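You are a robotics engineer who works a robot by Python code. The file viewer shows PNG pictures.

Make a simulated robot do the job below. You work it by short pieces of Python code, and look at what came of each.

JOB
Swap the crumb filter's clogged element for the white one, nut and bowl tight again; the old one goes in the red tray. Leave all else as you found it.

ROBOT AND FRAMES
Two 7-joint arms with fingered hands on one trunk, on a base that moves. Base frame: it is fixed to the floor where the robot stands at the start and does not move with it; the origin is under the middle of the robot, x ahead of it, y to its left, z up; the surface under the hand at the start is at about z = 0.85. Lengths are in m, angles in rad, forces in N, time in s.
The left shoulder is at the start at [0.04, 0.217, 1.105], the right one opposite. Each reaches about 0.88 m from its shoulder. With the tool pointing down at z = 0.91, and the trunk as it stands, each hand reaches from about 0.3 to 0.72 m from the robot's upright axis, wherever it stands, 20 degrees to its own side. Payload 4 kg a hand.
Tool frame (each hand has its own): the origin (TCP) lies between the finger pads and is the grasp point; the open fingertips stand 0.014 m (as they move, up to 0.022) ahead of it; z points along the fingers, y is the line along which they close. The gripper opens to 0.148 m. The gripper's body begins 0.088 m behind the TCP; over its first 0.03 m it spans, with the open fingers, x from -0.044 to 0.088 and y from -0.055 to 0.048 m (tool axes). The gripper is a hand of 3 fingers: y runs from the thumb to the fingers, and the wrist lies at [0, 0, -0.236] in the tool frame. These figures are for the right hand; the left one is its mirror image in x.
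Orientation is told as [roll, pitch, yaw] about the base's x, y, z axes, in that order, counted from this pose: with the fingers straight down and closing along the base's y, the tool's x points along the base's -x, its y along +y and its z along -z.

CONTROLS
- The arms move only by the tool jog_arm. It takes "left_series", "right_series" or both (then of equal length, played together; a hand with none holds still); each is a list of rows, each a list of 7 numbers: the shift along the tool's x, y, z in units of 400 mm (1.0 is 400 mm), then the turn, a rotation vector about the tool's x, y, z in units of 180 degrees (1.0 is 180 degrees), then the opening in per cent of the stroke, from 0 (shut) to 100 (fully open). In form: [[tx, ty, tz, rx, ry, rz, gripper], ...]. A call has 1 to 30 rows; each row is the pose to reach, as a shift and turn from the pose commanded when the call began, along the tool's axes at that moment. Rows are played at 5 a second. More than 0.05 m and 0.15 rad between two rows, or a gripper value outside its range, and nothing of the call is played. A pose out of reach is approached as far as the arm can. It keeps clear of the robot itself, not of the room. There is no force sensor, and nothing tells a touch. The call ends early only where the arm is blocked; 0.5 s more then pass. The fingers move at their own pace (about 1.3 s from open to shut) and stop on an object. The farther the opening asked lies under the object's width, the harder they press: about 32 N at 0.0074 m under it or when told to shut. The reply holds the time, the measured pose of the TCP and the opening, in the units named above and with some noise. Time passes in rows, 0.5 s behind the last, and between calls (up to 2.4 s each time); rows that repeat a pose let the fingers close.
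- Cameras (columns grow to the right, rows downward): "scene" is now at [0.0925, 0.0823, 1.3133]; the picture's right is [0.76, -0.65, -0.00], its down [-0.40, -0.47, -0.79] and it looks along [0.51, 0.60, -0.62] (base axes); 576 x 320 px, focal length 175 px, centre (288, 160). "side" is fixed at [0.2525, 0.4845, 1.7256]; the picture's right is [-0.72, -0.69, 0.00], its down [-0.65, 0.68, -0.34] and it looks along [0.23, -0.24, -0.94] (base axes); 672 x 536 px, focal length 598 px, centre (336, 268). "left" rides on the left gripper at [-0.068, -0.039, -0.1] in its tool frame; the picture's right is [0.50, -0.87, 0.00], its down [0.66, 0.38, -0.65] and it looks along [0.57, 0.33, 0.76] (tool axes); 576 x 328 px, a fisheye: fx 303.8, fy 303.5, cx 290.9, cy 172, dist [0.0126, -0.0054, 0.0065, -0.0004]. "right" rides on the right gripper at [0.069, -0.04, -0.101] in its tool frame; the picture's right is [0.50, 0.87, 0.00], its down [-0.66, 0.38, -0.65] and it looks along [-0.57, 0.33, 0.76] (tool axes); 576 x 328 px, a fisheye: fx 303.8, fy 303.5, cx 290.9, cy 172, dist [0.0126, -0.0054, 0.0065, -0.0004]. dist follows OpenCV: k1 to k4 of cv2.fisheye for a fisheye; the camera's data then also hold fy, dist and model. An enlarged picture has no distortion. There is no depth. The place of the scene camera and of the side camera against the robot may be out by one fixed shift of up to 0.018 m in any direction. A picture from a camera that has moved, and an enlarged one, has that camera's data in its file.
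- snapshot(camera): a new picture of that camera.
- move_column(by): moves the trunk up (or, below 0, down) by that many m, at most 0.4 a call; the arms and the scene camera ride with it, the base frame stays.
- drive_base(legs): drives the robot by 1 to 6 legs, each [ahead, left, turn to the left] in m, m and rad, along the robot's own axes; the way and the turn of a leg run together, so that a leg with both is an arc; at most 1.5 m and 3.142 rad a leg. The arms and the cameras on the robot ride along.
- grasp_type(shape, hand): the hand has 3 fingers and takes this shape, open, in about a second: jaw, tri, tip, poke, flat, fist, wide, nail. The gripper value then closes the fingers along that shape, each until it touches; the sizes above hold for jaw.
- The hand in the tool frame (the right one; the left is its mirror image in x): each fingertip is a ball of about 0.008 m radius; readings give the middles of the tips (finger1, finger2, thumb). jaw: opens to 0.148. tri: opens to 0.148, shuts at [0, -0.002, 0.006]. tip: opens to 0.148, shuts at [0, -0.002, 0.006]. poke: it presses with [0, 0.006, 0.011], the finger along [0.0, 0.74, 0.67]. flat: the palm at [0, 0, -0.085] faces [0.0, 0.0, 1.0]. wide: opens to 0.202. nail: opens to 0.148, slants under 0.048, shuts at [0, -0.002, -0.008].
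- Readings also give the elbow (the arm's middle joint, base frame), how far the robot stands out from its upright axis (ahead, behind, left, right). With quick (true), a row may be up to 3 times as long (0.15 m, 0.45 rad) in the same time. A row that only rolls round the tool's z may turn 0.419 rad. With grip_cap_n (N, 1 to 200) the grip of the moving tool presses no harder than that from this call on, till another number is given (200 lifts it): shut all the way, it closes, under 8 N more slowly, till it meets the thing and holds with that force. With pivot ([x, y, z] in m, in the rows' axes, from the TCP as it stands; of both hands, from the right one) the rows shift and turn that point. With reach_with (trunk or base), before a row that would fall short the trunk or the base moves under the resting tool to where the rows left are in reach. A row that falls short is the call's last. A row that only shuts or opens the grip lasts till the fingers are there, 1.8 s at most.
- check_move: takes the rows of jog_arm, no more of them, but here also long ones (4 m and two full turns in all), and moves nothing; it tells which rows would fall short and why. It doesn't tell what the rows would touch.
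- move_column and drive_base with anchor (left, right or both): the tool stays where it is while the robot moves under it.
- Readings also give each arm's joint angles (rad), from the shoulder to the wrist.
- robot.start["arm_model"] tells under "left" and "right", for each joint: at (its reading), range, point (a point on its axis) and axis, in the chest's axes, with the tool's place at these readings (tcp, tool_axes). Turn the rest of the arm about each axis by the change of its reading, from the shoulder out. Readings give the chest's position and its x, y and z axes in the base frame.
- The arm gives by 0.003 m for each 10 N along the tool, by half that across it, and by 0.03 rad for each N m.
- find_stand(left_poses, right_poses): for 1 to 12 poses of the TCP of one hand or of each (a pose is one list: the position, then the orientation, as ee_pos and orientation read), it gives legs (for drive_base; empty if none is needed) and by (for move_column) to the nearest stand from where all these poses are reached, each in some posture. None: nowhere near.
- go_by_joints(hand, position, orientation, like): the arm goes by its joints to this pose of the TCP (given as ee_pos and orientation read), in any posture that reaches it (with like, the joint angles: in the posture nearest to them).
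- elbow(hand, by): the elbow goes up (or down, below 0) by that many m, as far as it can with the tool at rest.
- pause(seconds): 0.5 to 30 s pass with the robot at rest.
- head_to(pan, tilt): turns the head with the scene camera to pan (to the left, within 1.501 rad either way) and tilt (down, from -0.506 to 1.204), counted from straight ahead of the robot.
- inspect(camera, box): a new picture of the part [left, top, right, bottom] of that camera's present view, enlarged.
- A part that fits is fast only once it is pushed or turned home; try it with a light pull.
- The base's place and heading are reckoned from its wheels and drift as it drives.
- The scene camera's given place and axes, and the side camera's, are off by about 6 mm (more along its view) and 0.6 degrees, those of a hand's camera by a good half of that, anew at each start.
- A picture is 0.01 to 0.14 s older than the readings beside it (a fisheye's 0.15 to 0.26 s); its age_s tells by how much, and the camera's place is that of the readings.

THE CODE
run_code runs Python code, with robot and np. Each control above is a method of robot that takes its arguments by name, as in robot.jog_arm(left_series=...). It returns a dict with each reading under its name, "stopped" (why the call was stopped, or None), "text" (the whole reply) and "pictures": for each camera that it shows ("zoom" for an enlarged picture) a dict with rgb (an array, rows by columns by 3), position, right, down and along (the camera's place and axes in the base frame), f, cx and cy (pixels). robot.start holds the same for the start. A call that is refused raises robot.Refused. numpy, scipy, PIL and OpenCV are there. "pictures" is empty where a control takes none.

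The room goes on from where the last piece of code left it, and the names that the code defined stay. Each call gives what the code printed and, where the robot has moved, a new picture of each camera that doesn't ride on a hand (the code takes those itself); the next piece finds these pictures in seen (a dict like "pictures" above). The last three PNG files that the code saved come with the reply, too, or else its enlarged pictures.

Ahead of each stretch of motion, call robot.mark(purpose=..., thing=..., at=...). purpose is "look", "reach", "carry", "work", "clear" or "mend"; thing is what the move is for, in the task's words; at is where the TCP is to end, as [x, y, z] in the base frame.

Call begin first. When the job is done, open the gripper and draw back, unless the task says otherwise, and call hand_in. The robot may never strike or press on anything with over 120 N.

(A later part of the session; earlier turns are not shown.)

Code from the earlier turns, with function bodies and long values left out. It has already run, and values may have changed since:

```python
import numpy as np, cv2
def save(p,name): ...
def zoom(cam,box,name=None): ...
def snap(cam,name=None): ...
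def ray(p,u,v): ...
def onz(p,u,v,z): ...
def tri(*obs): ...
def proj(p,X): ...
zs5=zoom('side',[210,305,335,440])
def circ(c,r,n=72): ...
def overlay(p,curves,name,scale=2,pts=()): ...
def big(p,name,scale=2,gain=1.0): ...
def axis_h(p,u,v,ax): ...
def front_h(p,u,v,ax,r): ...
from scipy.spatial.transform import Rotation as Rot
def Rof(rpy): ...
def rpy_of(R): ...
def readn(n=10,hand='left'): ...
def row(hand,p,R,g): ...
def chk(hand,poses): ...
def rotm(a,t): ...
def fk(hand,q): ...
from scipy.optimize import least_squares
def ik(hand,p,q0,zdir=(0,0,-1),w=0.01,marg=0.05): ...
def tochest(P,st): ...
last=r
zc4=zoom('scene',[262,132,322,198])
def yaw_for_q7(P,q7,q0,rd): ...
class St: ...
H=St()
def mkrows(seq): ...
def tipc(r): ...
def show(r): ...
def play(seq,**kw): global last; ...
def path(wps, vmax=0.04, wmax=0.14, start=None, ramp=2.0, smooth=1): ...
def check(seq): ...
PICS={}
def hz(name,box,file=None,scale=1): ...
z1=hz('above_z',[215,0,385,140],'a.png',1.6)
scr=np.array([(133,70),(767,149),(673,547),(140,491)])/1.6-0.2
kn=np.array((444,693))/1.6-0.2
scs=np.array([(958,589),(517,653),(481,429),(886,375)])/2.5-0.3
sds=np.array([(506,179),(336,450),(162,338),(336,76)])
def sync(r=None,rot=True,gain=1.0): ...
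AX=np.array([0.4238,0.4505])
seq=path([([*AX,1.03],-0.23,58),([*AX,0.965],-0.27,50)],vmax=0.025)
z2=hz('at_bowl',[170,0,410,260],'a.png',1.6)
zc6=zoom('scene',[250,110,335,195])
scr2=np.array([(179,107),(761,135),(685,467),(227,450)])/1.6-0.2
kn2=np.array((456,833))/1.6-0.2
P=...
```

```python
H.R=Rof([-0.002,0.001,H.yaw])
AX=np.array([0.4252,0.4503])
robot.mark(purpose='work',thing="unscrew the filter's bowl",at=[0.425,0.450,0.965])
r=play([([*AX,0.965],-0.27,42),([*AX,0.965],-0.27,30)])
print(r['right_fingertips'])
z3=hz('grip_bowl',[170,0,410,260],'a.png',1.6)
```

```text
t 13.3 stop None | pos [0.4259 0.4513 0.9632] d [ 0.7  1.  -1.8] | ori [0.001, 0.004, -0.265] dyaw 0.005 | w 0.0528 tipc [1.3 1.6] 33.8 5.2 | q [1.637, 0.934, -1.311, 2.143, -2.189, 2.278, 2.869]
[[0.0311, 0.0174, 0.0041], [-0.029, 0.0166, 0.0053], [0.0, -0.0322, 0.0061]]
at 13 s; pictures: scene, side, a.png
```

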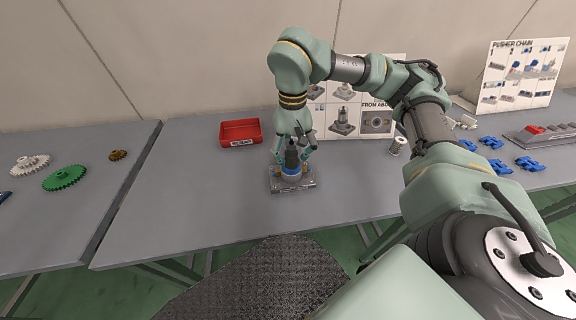

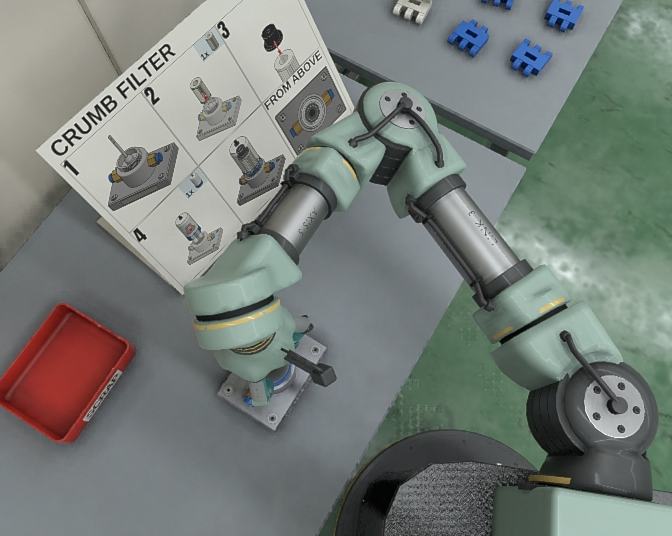

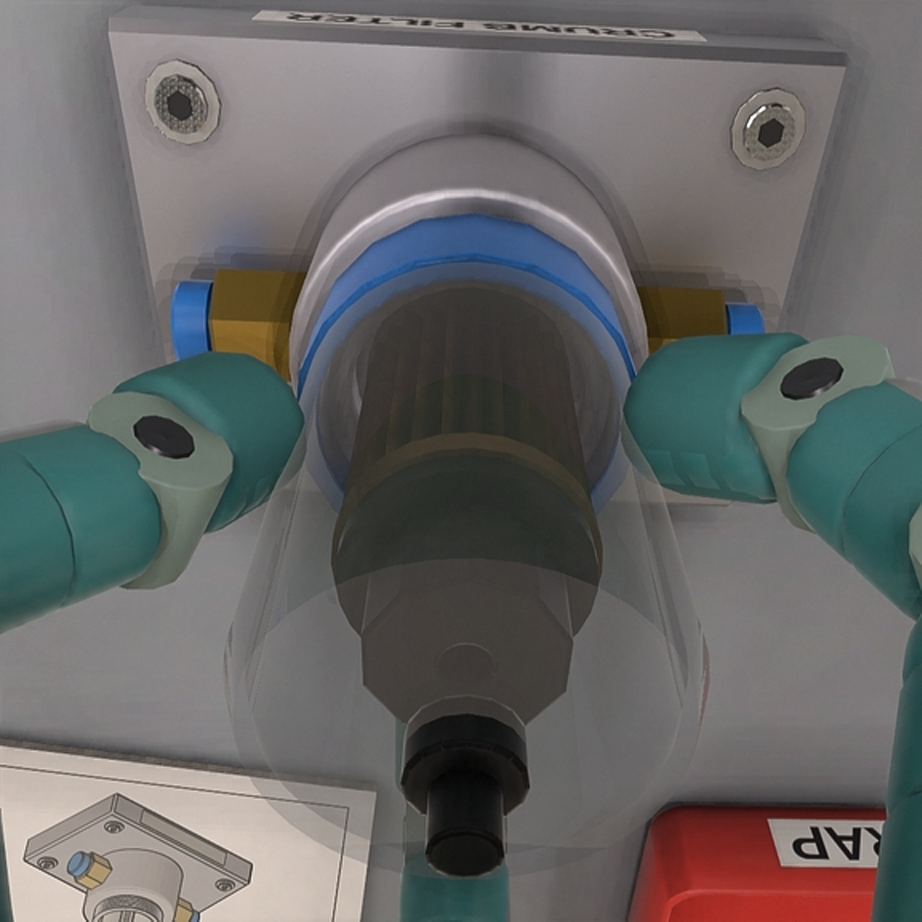

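```python
AX=np.array([0.4247,0.4516])
seq=path([([*AX,0.9652],1.3,30)],wmax=0.14,ramp=2)
print(len(seq),check(seq))
r=play(seq); print(r['right_fingertips'])
z4=hz('b_q1',[170,0,410,260],'a.png',1.6)
zc7=zoom('scene',[262,132,322,198]); big(zc7,'b.png',2)
```

```text
14 every row is in reach
right fingertips at the last pose, as now bent (base frame): [[0.401, 0.426, 0.96], [0.417, 0.484, 0.96], [0.456, 0.443, 0.96]]
t 16.6 stop None | pos [0.4253 0.4529 0.9643] d [ 0.6  1.3 -0.9] | ori [0.001, 0.003, 1.299] dyaw -0.001 | w 0.0521 tipc [0.1 2. ] 34.2 5.7 | q [1.794, 0.942, -1.513, 2.14, -2.047, 2.1, 1.389]
[[0.0305, 0.0177, 0.0061], [-0.0306, 0.0171, 0.0049], [0.0, -0.0322, 0.0061]]
at 17 s; pictures: scene, side, a.png, b.png
```

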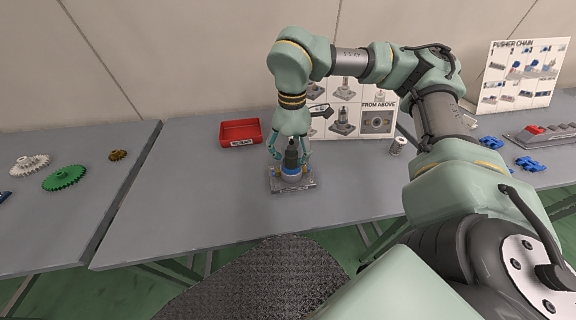

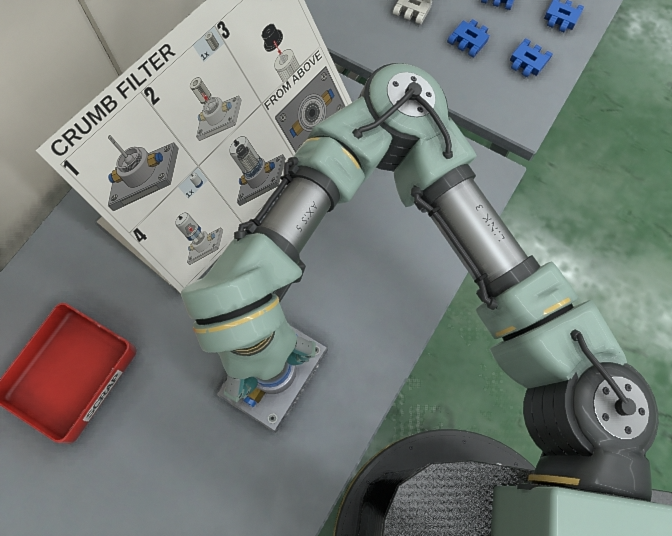

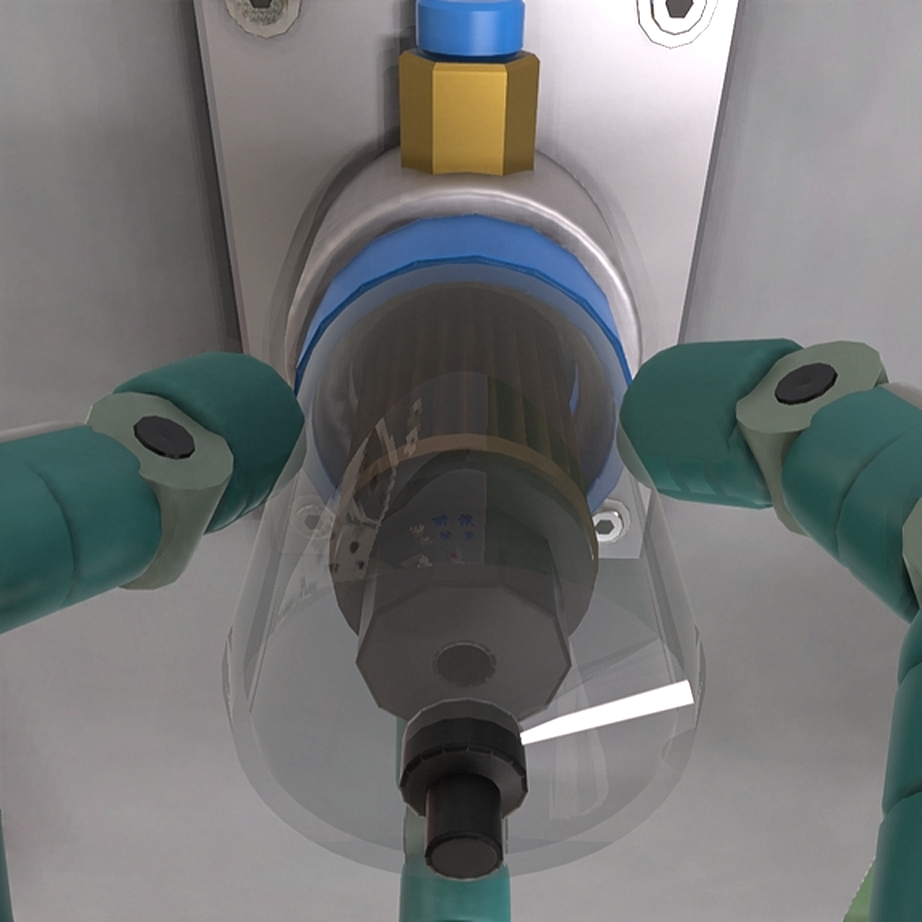

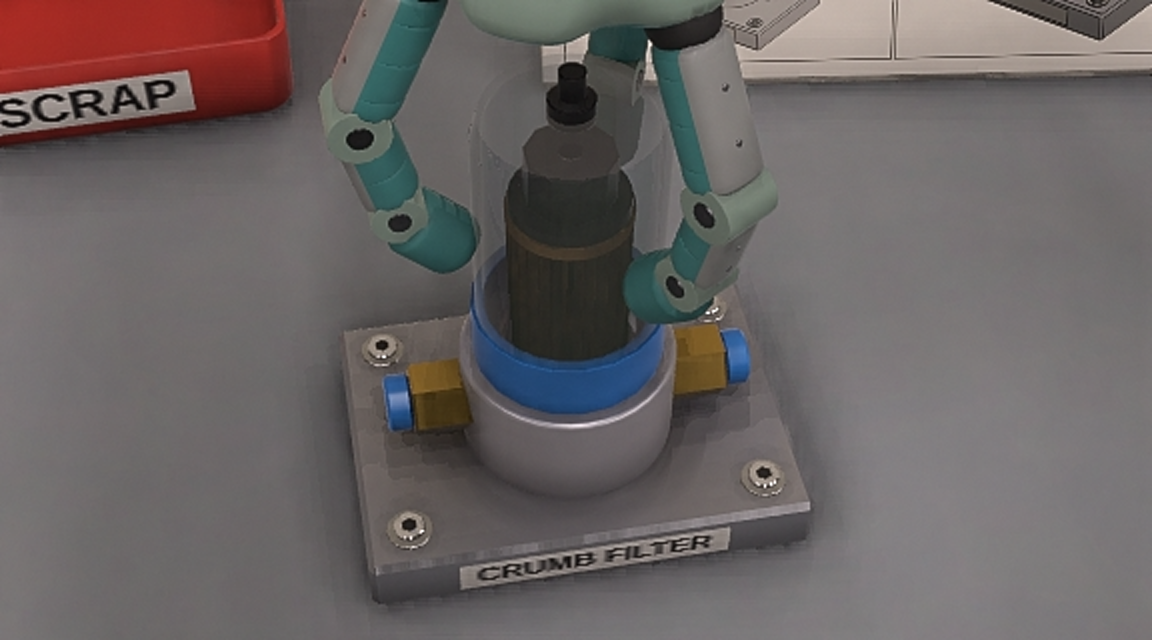

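```python
def roll(dyaw,dz=0.0,g=None,wmax=0.38,ramp=1.5,xy=None):
    p=H.p.copy(); p[2]+=dz
    if xy is not None: p[:2]=xy
    return path([(p,H.yaw+dyaw,H.g if g is None else g)],wmax=wmax,ramp=ramp)
seq=roll(4.2,0.0025)
print(len(seq),check(seq)); print(np.round(mkrows(seq),4))
try:
    r=play(seq)
except robot.Refused as e: print('refused',e)
```

```text
13 every row is in reach
right fingertips at the last pose, as now bent (base frame): [[0.416, 0.485, 0.962], [0.459, 0.442, 0.963], [0.403, 0.429, 0.963]]
[[ 0.      0.     -0.0002  0.      0.     -0.0382 30.    ]
 [ 0.      0.     -0.0007  0.      0.     -0.1528 30.    ]
 [ 0.      0.     -0.0012  0.      0.     -0.2674 30.    ]
 [ 0.      0.     -0.0018  0.      0.     -0.382  30.    ]
 [ 0.      0.     -0.0023  0.      0.     -0.4966 30.    ]
 [ 0.      0.     -0.0029 -0.     -0.     -0.6112 30.    ]
 [ 0.      0.     -0.0034 -0.     -0.     -0.7257 30.    ]
 [ 0.      0.     -0.0039 -0.     -0.     -0.8403 30.    ]
 [ 0.      0.     -0.0045 -0.     -0.     -0.9549 30.    ]
 [ 0.      0.     -0.005  -0.     -0.     -1.0695 30.    ]
 [ 0.      0.     -0.0055 -0.     -0.     -1.1841 30.    ]
 [ 0.      0.     -0.0061 -0.     -0.     -1.2987 30.    ]
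 [ 0.      0.     -0.0062 -0.     -0.     -1.3369 30.    ]]
t 19.7 stop None | pos [0.4234 0.4509 0.9654] d [-1.3 -0.7 -2.3] | ori [-0.002, 0.005, -0.785] dyaw -0.002 | w 0.0524 tipc [1.4 1.2] 33.5 5.7 | q [2.082, 0.925, -1.89, 2.143, -1.824, 1.794, -2.714]
at 20 s; pictures: scene, side
```

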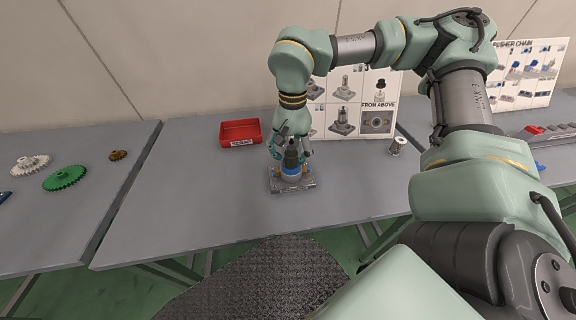

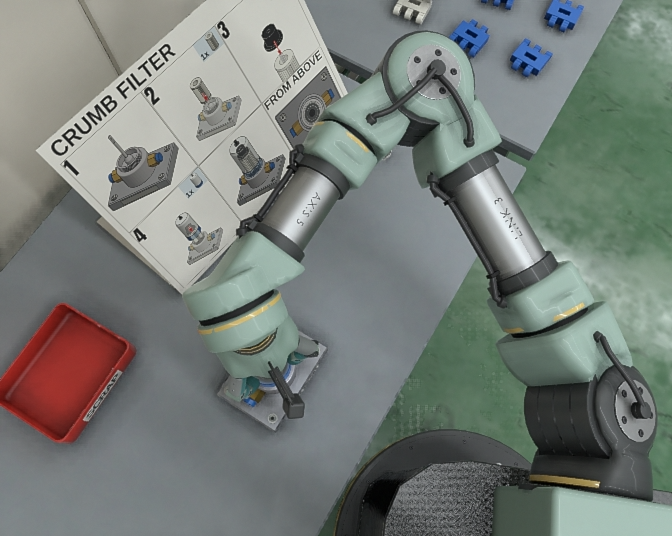

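```python
z5=hz('b_s1',[170,0,410,260],'a.png',1.6)
zc8=zoom('scene',[262,132,322,198]); big(zc8,'b.png',2.5)
def match(pa,pb,c,h=10,s=14,up=4):
    A=cv2.cvtColor(np.asarray(pa['rgb']).astype(np.uint8),cv2.COLOR_RGB2GRAY); B=cv2.cvtColor(np.asarray(pb['rgb']).astype(np.uint8),cv2.COLOR_RGB2GRAY)
    x,y=int(round(c[0])),int(round(c[1])); hx,hy=(h,h) if np.isscalar(h) else h
    t=A[max(y-hy,0):y+hy+1,x-hx:x+hx+1]; y0=max(y-hy-s,0); x0=max(x-hx-s,0); w=B[y0:y+hy+s+1,x0:x+hx+s+1]
    t=cv2.resize(t,None,fx=up,fy=up,interpolation=cv2.INTER_CUBIC); w=cv2.resize(w,None,fx=up,fy=up,interpolation=cv2.INTER_CUBIC)
    m=cv2.matchTemplate(w,t,cv2.TM_CCOEFF_NORMED); _,v,_,l=cv2.minMaxLoc(m)
    return np.array([l[0]/up+x0-(x-hx),l[1]/up+y0-max(y-hy,0)]),round(v,2)
for z in (zc7,zc8):
    print([match(zc4,z,c) for c in [(383,236),(207,261)]], 'knob',match(zc4,z,(288,48),(13,13)))
```

```text
[(array([-1.5 ,  0.75]), 0.91), (array([-2.,  1.]), 0.86)] knob (array([-2.25,  0.  ]), 0.94)
[(array([-2.5 ,  0.75]), 0.9), (array([-2.75,  1.  ]), 0.9)] knob (array([-3.75, -1.5 ]), 0.93)
at 20 s; pictures: a.png, b.png
```

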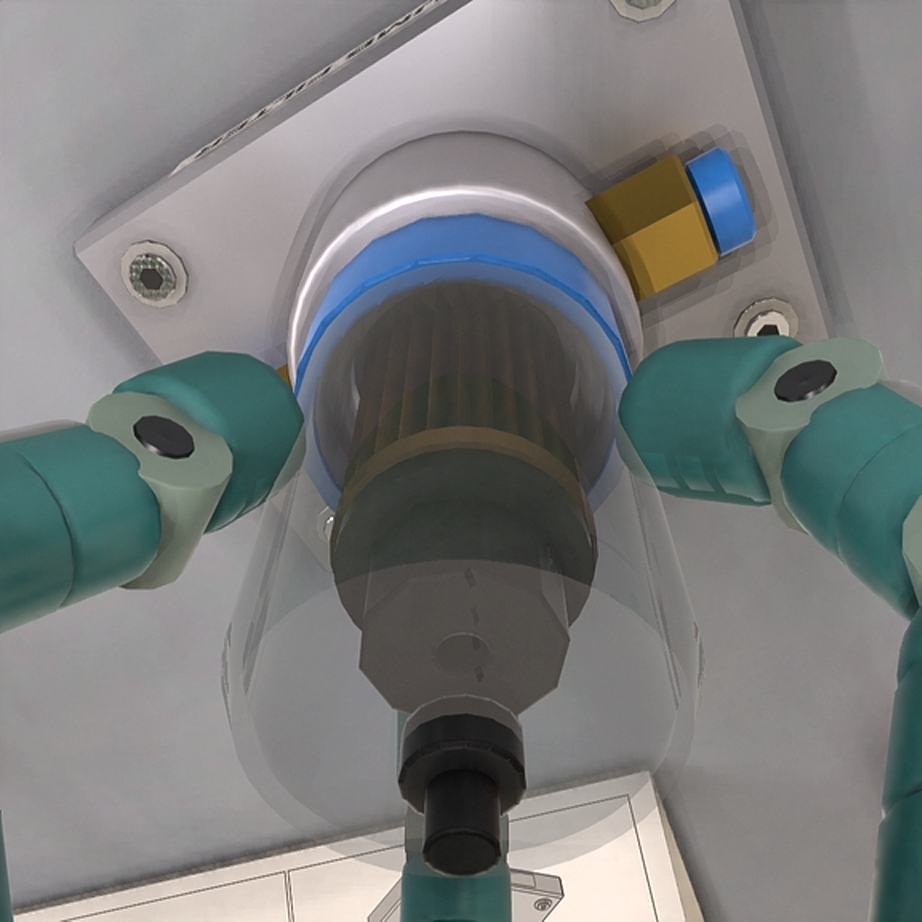

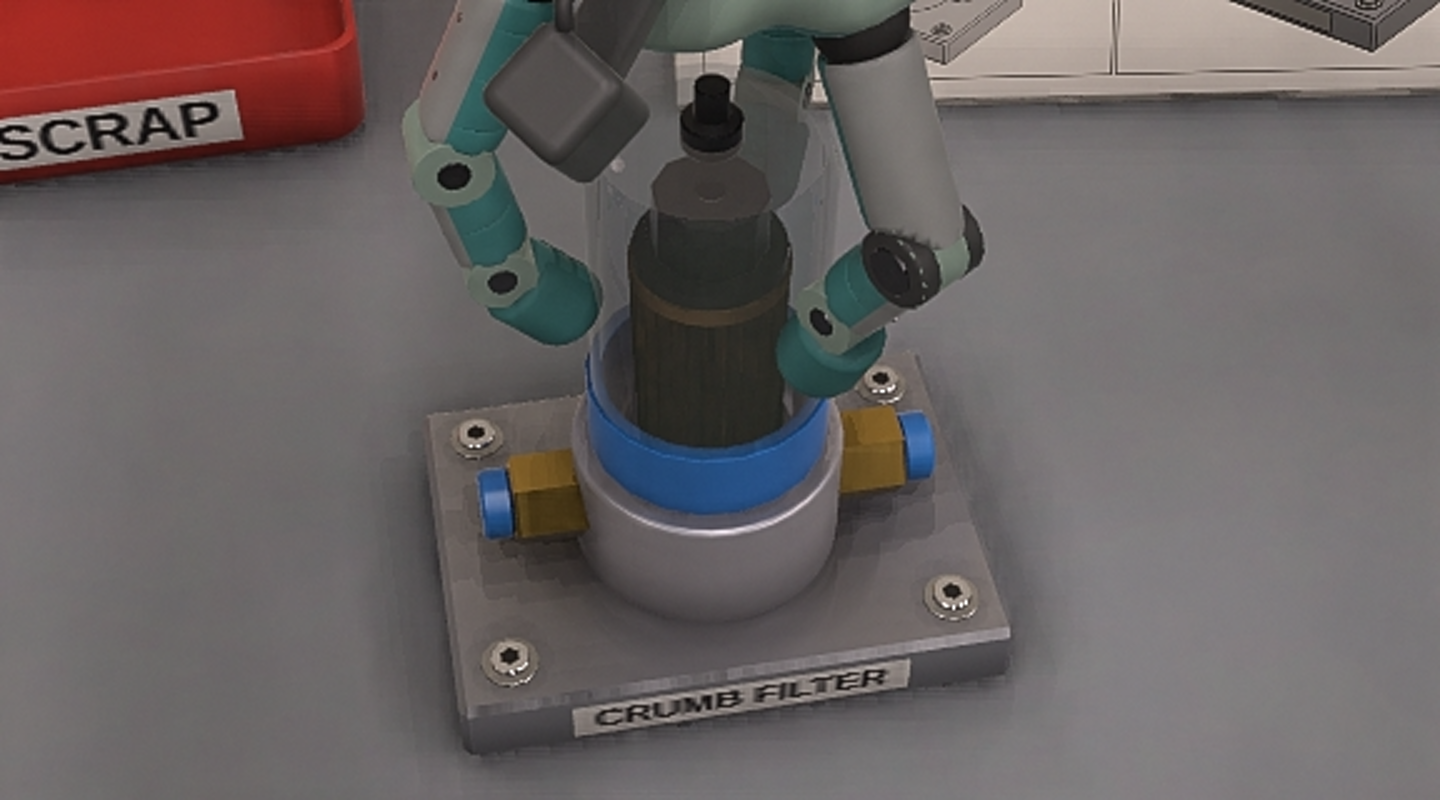

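```python
Y0,Y1=-0.15,5.55
def rewind(yaw,z,gopen,gshut,xy=None):
    xy=AX if xy is None else xy
    s=[(H.p.copy(),H.yaw,gopen)]
    s+=path([([*xy,z],yaw,gopen)],wmax=0.40,ramp=1.2,start=(H.p,H.yaw,gopen))
    s+=[(np.array([*xy,z]),yaw,gshut)]
    return s
turned={'bowl':5.77}
seq=rewind(Y0,0.966,47,30); print(len(seq),check(seq))
r=play(seq)
zc9=zoom('scene',[262,132,322,198]); print([match(zc4,zc9,c) for c in [(383,236),(207,261)]], 'knob',match(zc4,zc9,(288,48),(13,13)))
z6=hz('b_g2',[170,0,410,260])
seq=roll(Y1-Y0,0.004,wmax=0.4); r=play(seq); turned['bowl']+=Y1-Y0
z7=hz('b_s2',[170,0,410,260],'a.png',1.6)
zc10=zoom('scene',[262,132,322,198]); big(zc10,'b.png',2.5)
print([match(zc4,zc10,c) for c in [(383,236),(207,261)]], 'knob',match(zc4,zc10,(288,48),(13,13)))
```

```text
18 every row is in reach
right fingertips at the last pose, as now bent (base frame): [[0.398, 0.473, 0.96], [0.457, 0.464, 0.961], [0.421, 0.42, 0.961]]
t 26.0 stop None | pos [0.4237 0.4513 0.9657] d [-1.  -0.3 -0.3] | ori [0.002, -0.001, -0.146] dyaw 0.004 | w 0.0536 tipc [0.6 0.8] 33.0 5.2 | q [1.642, 0.93, -1.309, 2.145, -2.189, 2.279, 2.752]
[(array([-2.,  1.]), 0.92), (array([-2.25,  1.  ]), 0.84)] knob (array([-3., -1.]), 0.95)
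t 29.8 stop None | pos [0.4253 0.4505 0.9685] d [ 0.6 -1.1 -1.5] | ori [-0.003, 0.002, -0.736] dyaw -0.003 | w 0.0536 tipc [0.1 0. ] 32.9 5.1 | q [2.08, 0.922, -1.883, 2.14, -1.824, 1.805, -2.768]
[(array([-2.25,  2.  ]), 0.92), (array([-2.25,  2.  ]), 0.93)] knob (array([-3.  , -2.75]), 0.92)
at 30 s; pictures: scene, side, a.png, b.png
```

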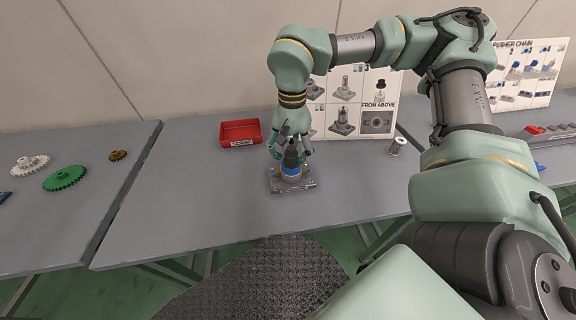

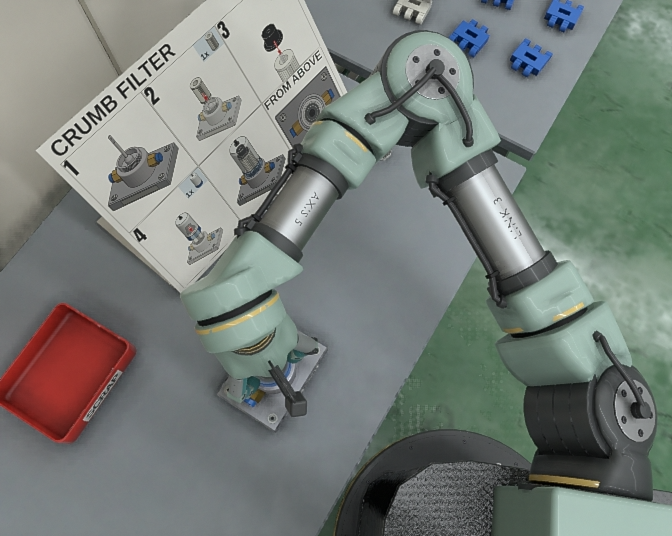

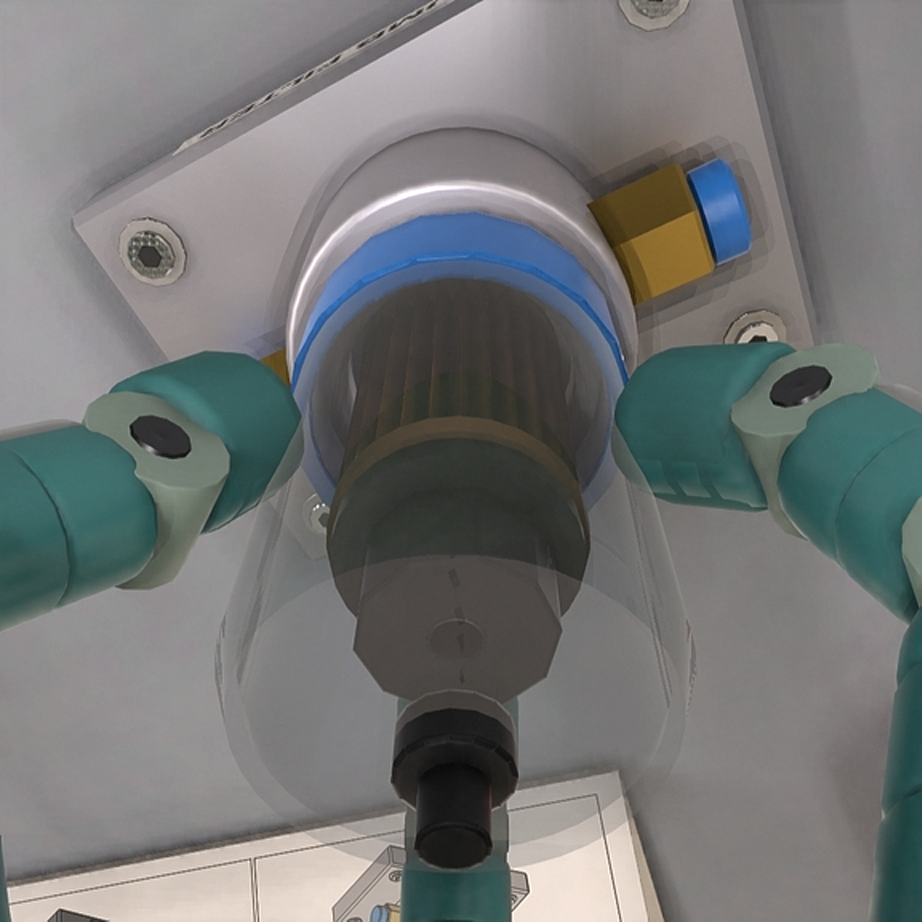

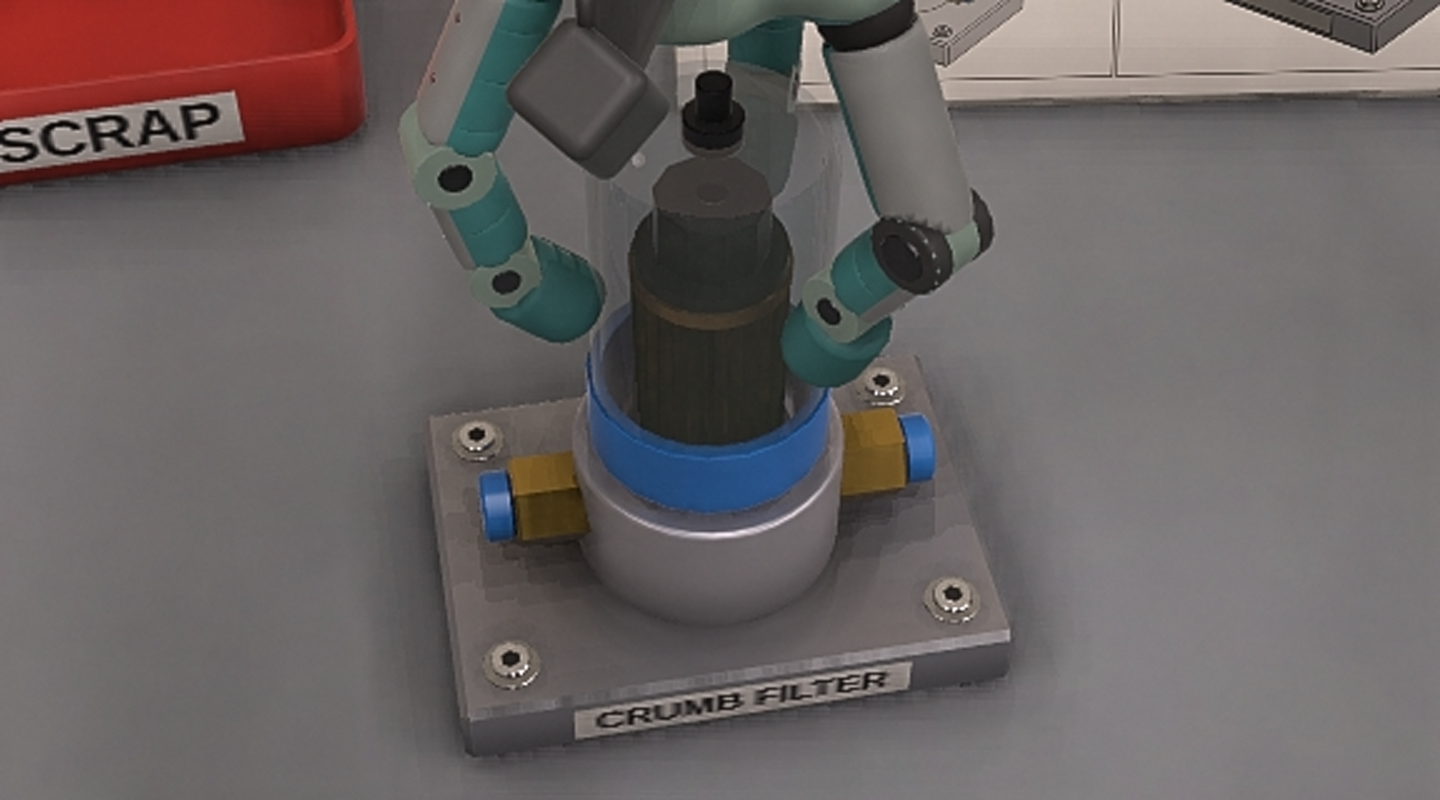

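```python
def head_meas(name=None):
    z=zoom('scene',[262,132,322,198])
    if name: big(z,name,2.5)
    s=[match(zc4,z,c)[0] for c in [(383,236),(207,261)]]; k=match(zc4,z,(288,48),(13,13))
    print('screws',s,'knob',k,'rise mm',round((np.mean(s,0)[1]-k[0][1])*0.675,2))
    return z
Y0,Y1=-0.2,5.6
r=play(rewind(Y0,0.9675,47,30)); zc11=head_meas()
z8=hz('b_g3',[170,0,410,260])
r=play(roll(Y1-Y0,0.0045,wmax=0.4)); turned['bowl']+=Y1-Y0
z9=hz('b_s3',[170,0,410,260],'a.png',1.6); zc12=head_meas('b.png')
```

```text
t 35.7 stop None | pos [0.4255 0.4503 0.9686] d [ 0.8 -1.3  1.1] | ori [-0.002, 0.0, -0.2] dyaw 0.0 | w 0.0516 tipc [-0.1  0.4] 32.2 4.9 | q [1.663, 0.929, -1.325, 2.14, -2.171, 2.272, 2.808]
screws [array([-2.  , -0.25]), array([-2.75, -0.25])] knob (array([-3.25, -5.75]), 0.92) rise mm 3.71
t 39.5 stop None | pos [0.4252 0.4515 0.97  ] d [ 0.5 -0.1 -2. ] | ori [-0.004, 0.002, -0.687] dyaw -0.004 | w 0.052 tipc [-0.4  0.6] 32.3 5.3 | q [2.115, 0.913, -1.915, 2.138, -1.803, 1.789, -2.813]
screws [array([-1.75,  0.25]), array([-2.25,  0.75])] knob (array([-2.75, -8.  ]), 0.9) rise mm 5.74
at 40 s; pictures: scene, side, a.png, b.png
```

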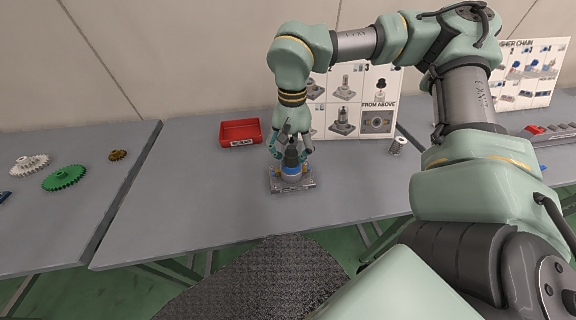

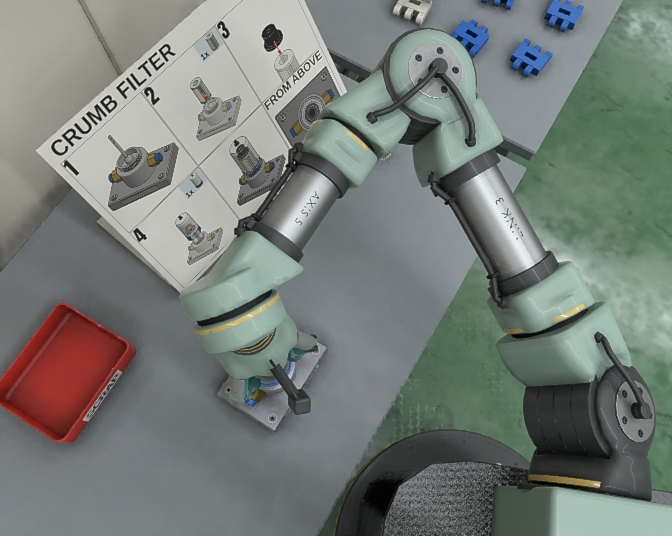

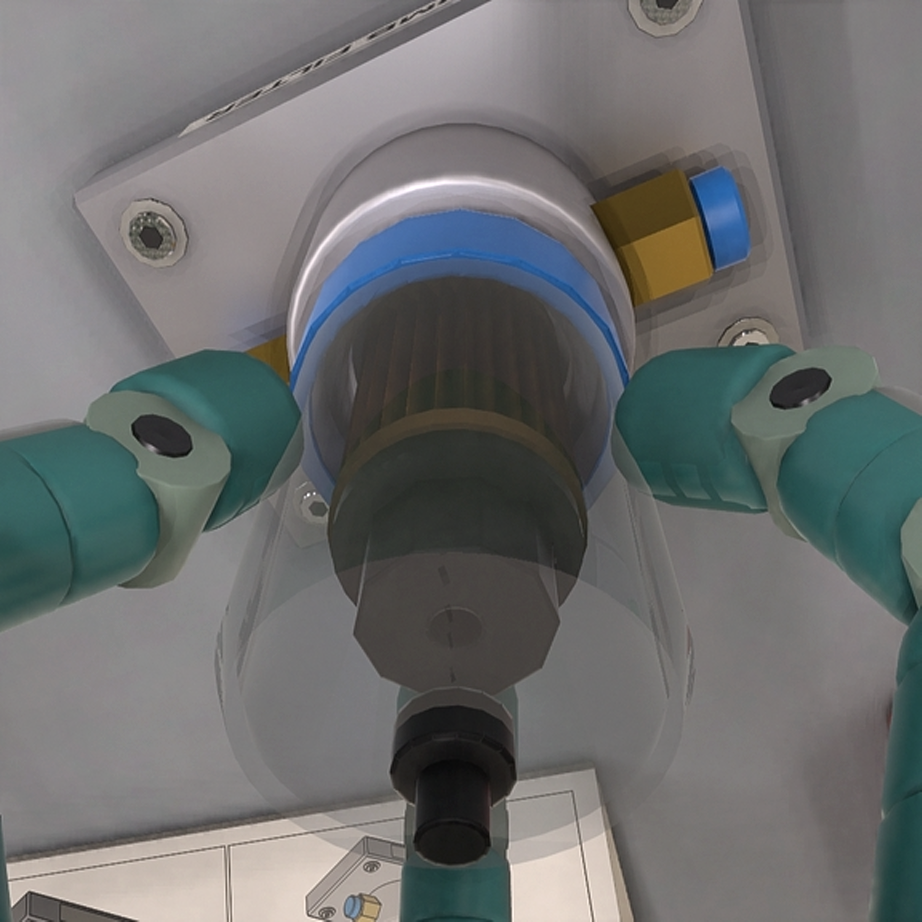

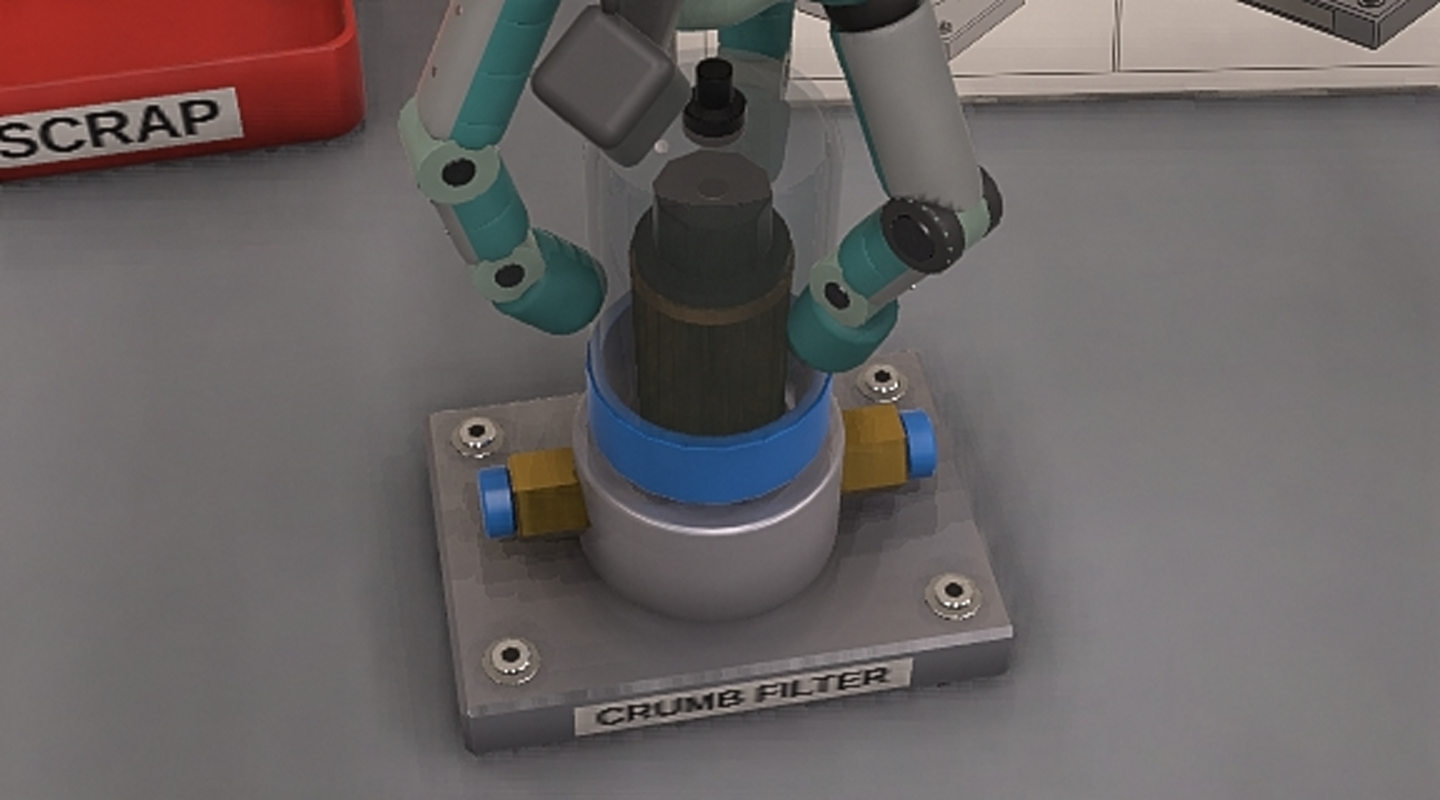

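```python
r=play(rewind(Y0,0.969,47,30)); zc13=head_meas()
z10=hz('b_g4',[170,0,410,260])
r=play(roll(Y1-Y0,0.005,wmax=0.4)); turned['bowl']+=Y1-Y0
z11=hz('b_s4',[170,0,410,260],'a.png',1.6); zc14=head_meas('b.png')
```

```text
t 45.3 stop None | pos [0.4257 0.4505 0.9695] d [ 1.  -1.1  0.5] | ori [-0.001, 0.0, -0.197] dyaw 0.003 | w 0.0528 tipc [-0.1  0.4] 32.1 4.8 | q [1.672, 0.93, -1.332, 2.138, -2.166, 2.267, 2.805]
screws [array([-2.,  0.]), array([-2.5,  0. ])] knob (array([-3. , -8.5]), 0.92) rise mm 5.74
t 49.7 stop None | pos [0.4264 0.4524 0.9753] d [1.7 0.8 1.3] | ori [0.0, -0.001, -0.681] dyaw 0.002 | w 0.0528 tipc [-0.1  0.4] 32.1 4.8 | q [2.103, 0.918, -1.892, 2.131, -1.815, 1.812, -2.831]
screws [array([-2. ,  1.5]), array([-2.  ,  1.75])] knob (array([ -3.5, -14. ]), 0.81) rise mm 10.55
at 50 s; pictures: scene, side, a.png, b.png
```

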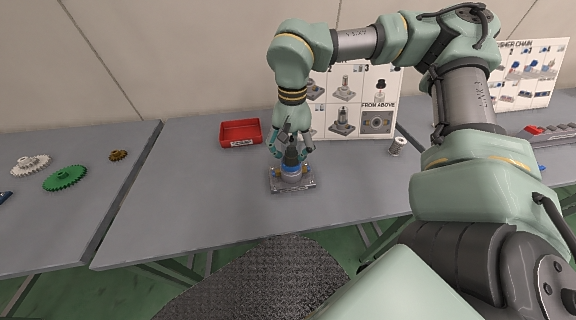

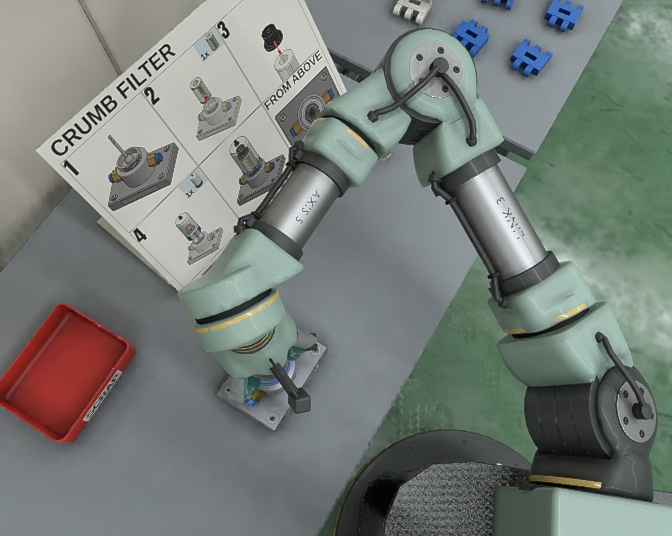

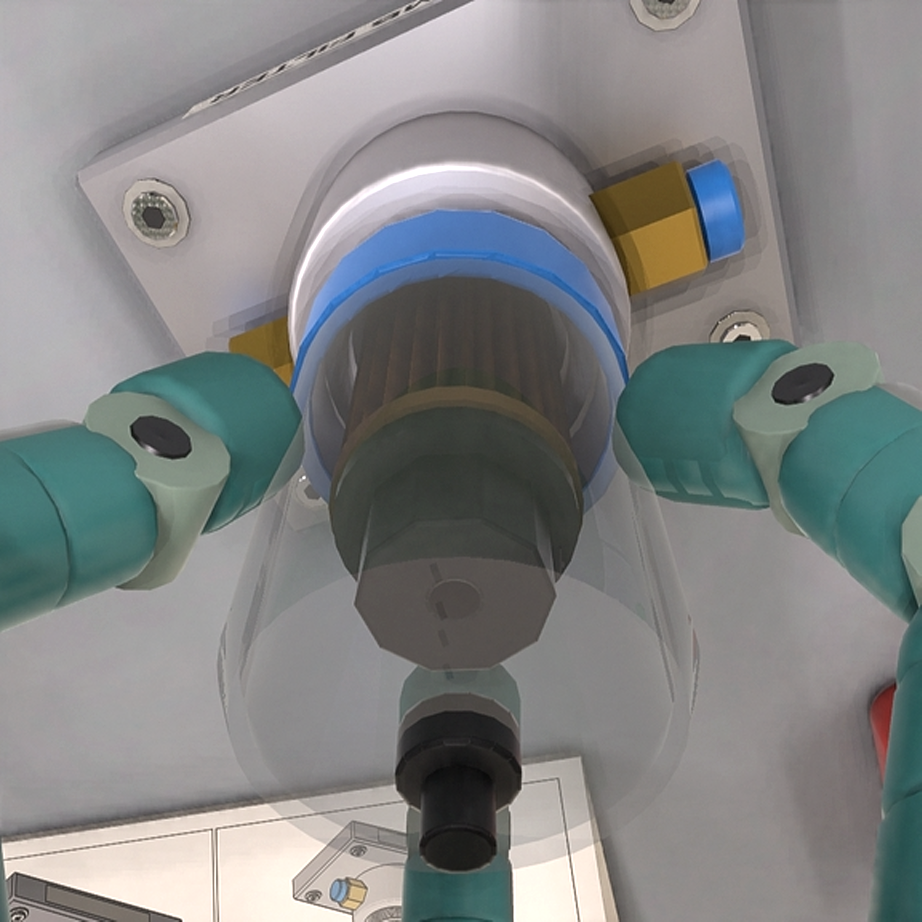

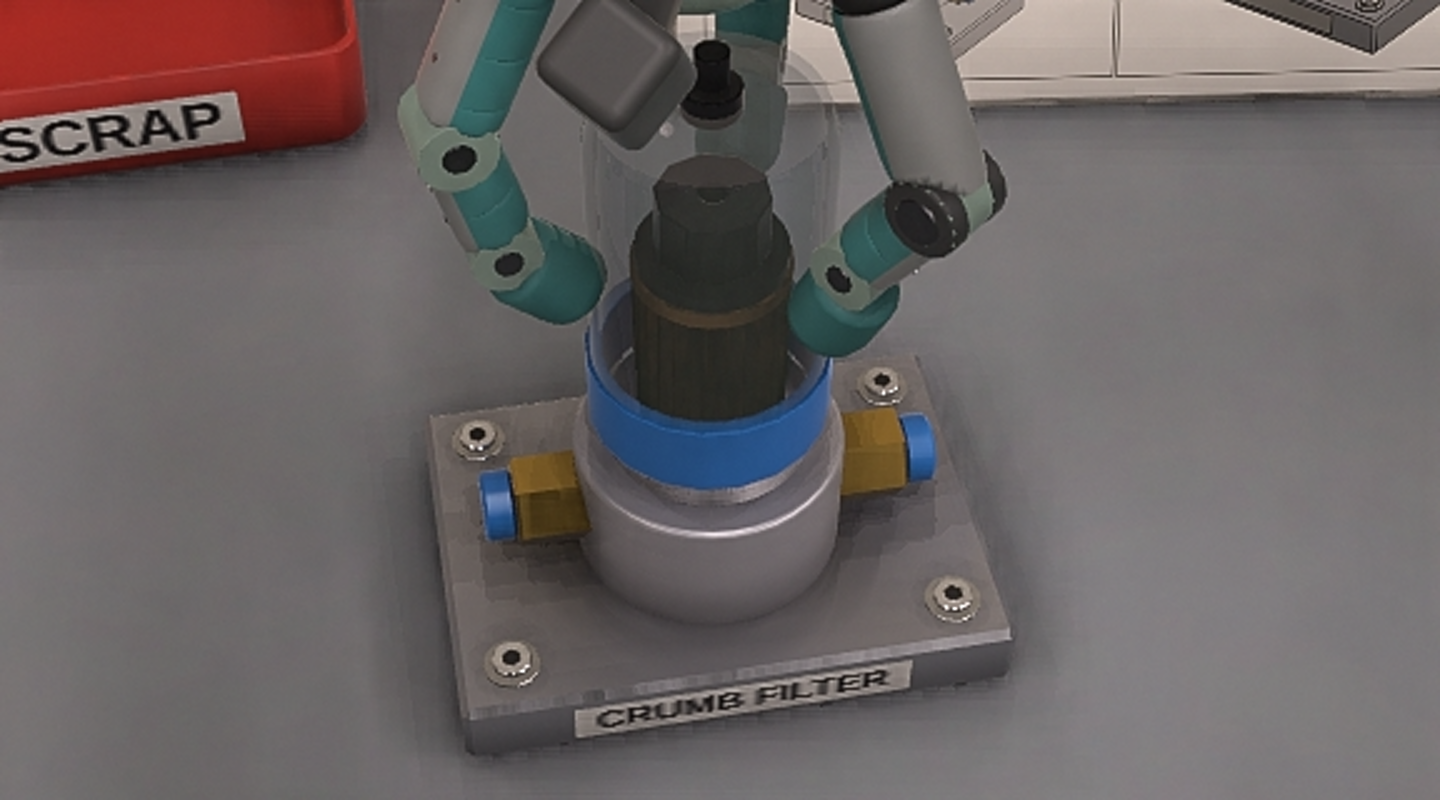

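```python
def dark_centroid(p,uv,rad=12):
    g=cv2.cvtColor(np.asarray(p['rgb']).astype(np.uint8),cv2.COLOR_RGB2GRAY).astype(float)
    x,y=int(round(uv[0])),int(round(uv[1])); 
    if x-rad<0 or y-rad<0 or x+rad>=g.shape[1] or y+rad>=g.shape[0]: return None
    w=g[y-rad:y+rad+1,x-rad:x+rad+1]; lo=np.percentile(w,3); th=lo+0.3*(np.median(w)-lo)
    n,lab,st,cen=cv2.connectedComponentsWithStats((w<th).astype(np.uint8))
    if n<2: return None
    i=1+np.argmax(st[1:,4]); return cen[i]+[x-rad,y-rad],st[i,4]
man={'above_z':{0:(133,70),1:(767,149),2:(673,547),3:(140,491)},
 'at_bowl':{0:(179,107),1:(761,135),2:(685,467),3:(227,450),4:(459,651)},
 'grip_bowl':{0:(179,104),1:(771,133),4:(467,663)},
 'b_q1':{1:(314,520),2:(606,524),4:(465,663)},
 'b_s1':{1:(151,279),4:(462,653)},'b_s2':{1:(149,256),4:(457,638)},'b_s3':{1:(151,236),4:(455,626),0:None},'b_s4':{1:(153,217),4:(456,598)}}
SC=np.array([[0.400,0.389,0.868],[0.378,0.498,0.868],[0.451,0.514,0.868],[0.472,0.404,0.868],[0.425,0.4515,0.98]])
for k,p in PICS.items():
    if k=='above': continue
    print(k,np.round(proj(p,SC)*1.6).astype(int).tolist())
```

```text
above_z [[138, 66], [762, 155], [669, 553], [141, 485], [447, 586]]
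at_bowl [[184, 97], [768, 134], [692, 472], [229, 444], [474, 656]]
grip_bowl [[183, 97], [774, 135], [694, 475], [228, 447], [480, 668]]
b_q1 [[695, 20], [603, 532], [310, 524], [282, -2], [479, 674]]
b_s1 [[153, 272], [658, -11], [772, 349], [338, 530], [476, 658]]
b_g2 [[206, 54], [774, 168], [662, 485], [209, 409], [473, 643]]
b_s2 [[157, 249], [670, -2], [763, 356], [328, 516], [475, 639]]
b_g3 [[203, 74], [774, 154], [677, 478], [222, 424], [482, 645]]
b_s3 [[155, 223], [679, -2], [754, 359], [316, 501], [471, 621]]
b_g4 [[202, 70], [767, 151], [672, 473], [221, 418], [476, 630]]
b_s4 [[162, 215], [678, -2], [749, 353], [317, 490], [472, 601]]
at 50 s; pictures: none, as the robot has not moved
```

```python
OBS={'above_z':{0:(133,70),1:(767,149),2:(673,547),3:(140,491)},
 'at_bowl':{0:(179,107),1:(761,135),2:(685,467),3:(227,450),4:(459,651)},
 'grip_bowl':{0:(179,104),1:(771,133),4:(467,663)},
 'b_q1':{2:(606,524),4:(465,663)},
 'b_s1':{0:(151,279),4:(462,653)},'b_s2':{0:(149,256),4:(457,638)},'b_s3':{0:(151,236),4:(455,626)},'b_s4':{0:(153,217),4:(456,598)}}
# in b_q1 the near screws show at the top edge
OBS={k:{i:(np.array(v,float)+0.5)/1.6-0.5 for i,v in d.items()} for k,d in OBS.items()}
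OBS['b_q1']={1:(np.array((606,524))+0.5)/1.6-0.5,2:(np.array((314,520))+0.5)/1.6-0.5,4:OBS['b_q1'][4]}
for k in ['b_g2','b_g3','b_g4']:
    OBS[k]={}
    for i in (0,1):
        c=dark_centroid(PICS[k],proj(PICS[k],SC[i])[0]+[-3,3],14)
        if c is not None: OBS[k][i]=c[0]
    print(k,OBS[k])
def camcorr(p,x,dp=np.zeros(6)):
    Rc=np.stack([p['right'],p['down'],p['along']],1); U,_,Vt=np.linalg.svd(Rc); Rc=U@Vt
    R2=Rot.from_rotvec(dp[3:]).as_matrix()@Rc@Rot.from_rotvec(x[3:6]).as_matrix()
    q=dict(p); q['position']=np.array(p['position'])+Rc@x[:3]+dp[:3]; q['right'],q['down'],q['along']=R2.T
    return q
def bundle(OBS,SC0,extra=None):
    keys=list(OBS); n=len(SC0)
    def pts(x):
        c=x[6:9]; th,a,b,zn=x[9:13]; u=np.array([np.cos(th),np.sin(th),0]); v=np.array([-np.sin(th),np.cos(th),0])
        return np.array([c-a*u-b*v,c-a*u+b*v,c+a*u+b*v,c+a*u-b*v,[c[0],c[1],zn]])
    def f(x):
        P=pts(x); res=[x[:3]/0.002,x[3:6]/0.005]
        for j,k in enumerate(keys):
            dp=x[13+6*j:19+6*j]; q=camcorr(PICS[k],x,dp)
            res+=[dp[:3]/0.0008,dp[3:]/0.0025]
            for i,uv in OBS[k].items(): res.append((proj(q,P[i])[0]-uv)/0.7)
        return np.concatenate(res)
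    x0=np.r_[np.zeros(6),0.425,0.451,0.868,0.2,0.0366,0.0555,0.98,np.zeros(6*len(keys))]
    s=least_squares(f,x0,x_scale=1e-3); cov=np.linalg.inv(s.jac.T@s.jac)
    return s.x,np.sqrt(np.diag(cov)),pts(s.x),s
x,sd,SCf,s=bundle(OBS,SC); XC=x[:6].copy()
print('cam',x[:6],sd[:6]); print('geom',x[6:13],sd[6:13]); print(2*s.cost,len(s.fun)-len(x))
for j,k in enumerate(OBS): print(k,(x[13+6*j:19+6*j]*1000).round(1))
```

```text
b_g2 {0: array([121.6728,  39.1198]), 1: array([482.2022, 105.0281])}
b_g3 {0: array([117.5619,  47.7762]), 1: array([477.9306,  91.474 ])}
b_g4 {0: array([118.639 ,  44.0976]), 1: array([477.    ,  89.7758])}
cam [ 0.0014 -0.0012 -0.001  -0.004  -0.0019 -0.0026] [0.0007 0.0016 0.0017 0.0037 0.0033 0.0038]
geom [0.426  0.4507 0.8647 0.2169 0.0376 0.0569 0.9775] [0.0006 0.0006 0.003  0.0051 0.0004 0.0006 0.0022]
46.01714660851615 51
above_z [ 0.3 -0.6 -0.2 -2.2 -0.8  1. ]
at_bowl [-0.7 -0.7  1.4  0.7  1.2  2.1]
grip_bowl [-0.1 -0.6  0.6 -1.3  0.1  0.8]
b_q1 [-0.3  0.  -1.1  3.8 -1.3 -4.2]
b_s1 [ 0.   0.2  0.9  0.7  1.  -1. ]
b_s2 [ 0.2  0.4  0.1  1.8 -0.  -0. ]
b_s3 [-0.7  0.5  0.   0.3  1.7 -0.3]
b_s4 [ 0.7  0.2 -0.4  1.1 -1.8  0.8]
b_g2 [-0.1 -0.2 -1.2 -0.9  0.7  0.1]
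b_g3 [ 0.1  0.6  0.4  1.3 -0.3  0.1]
b_g4 [ 0.5  0.2 -0.5  0.2 -1.   0.9]
at 50 s; pictures: none, as the robot has not moved
```

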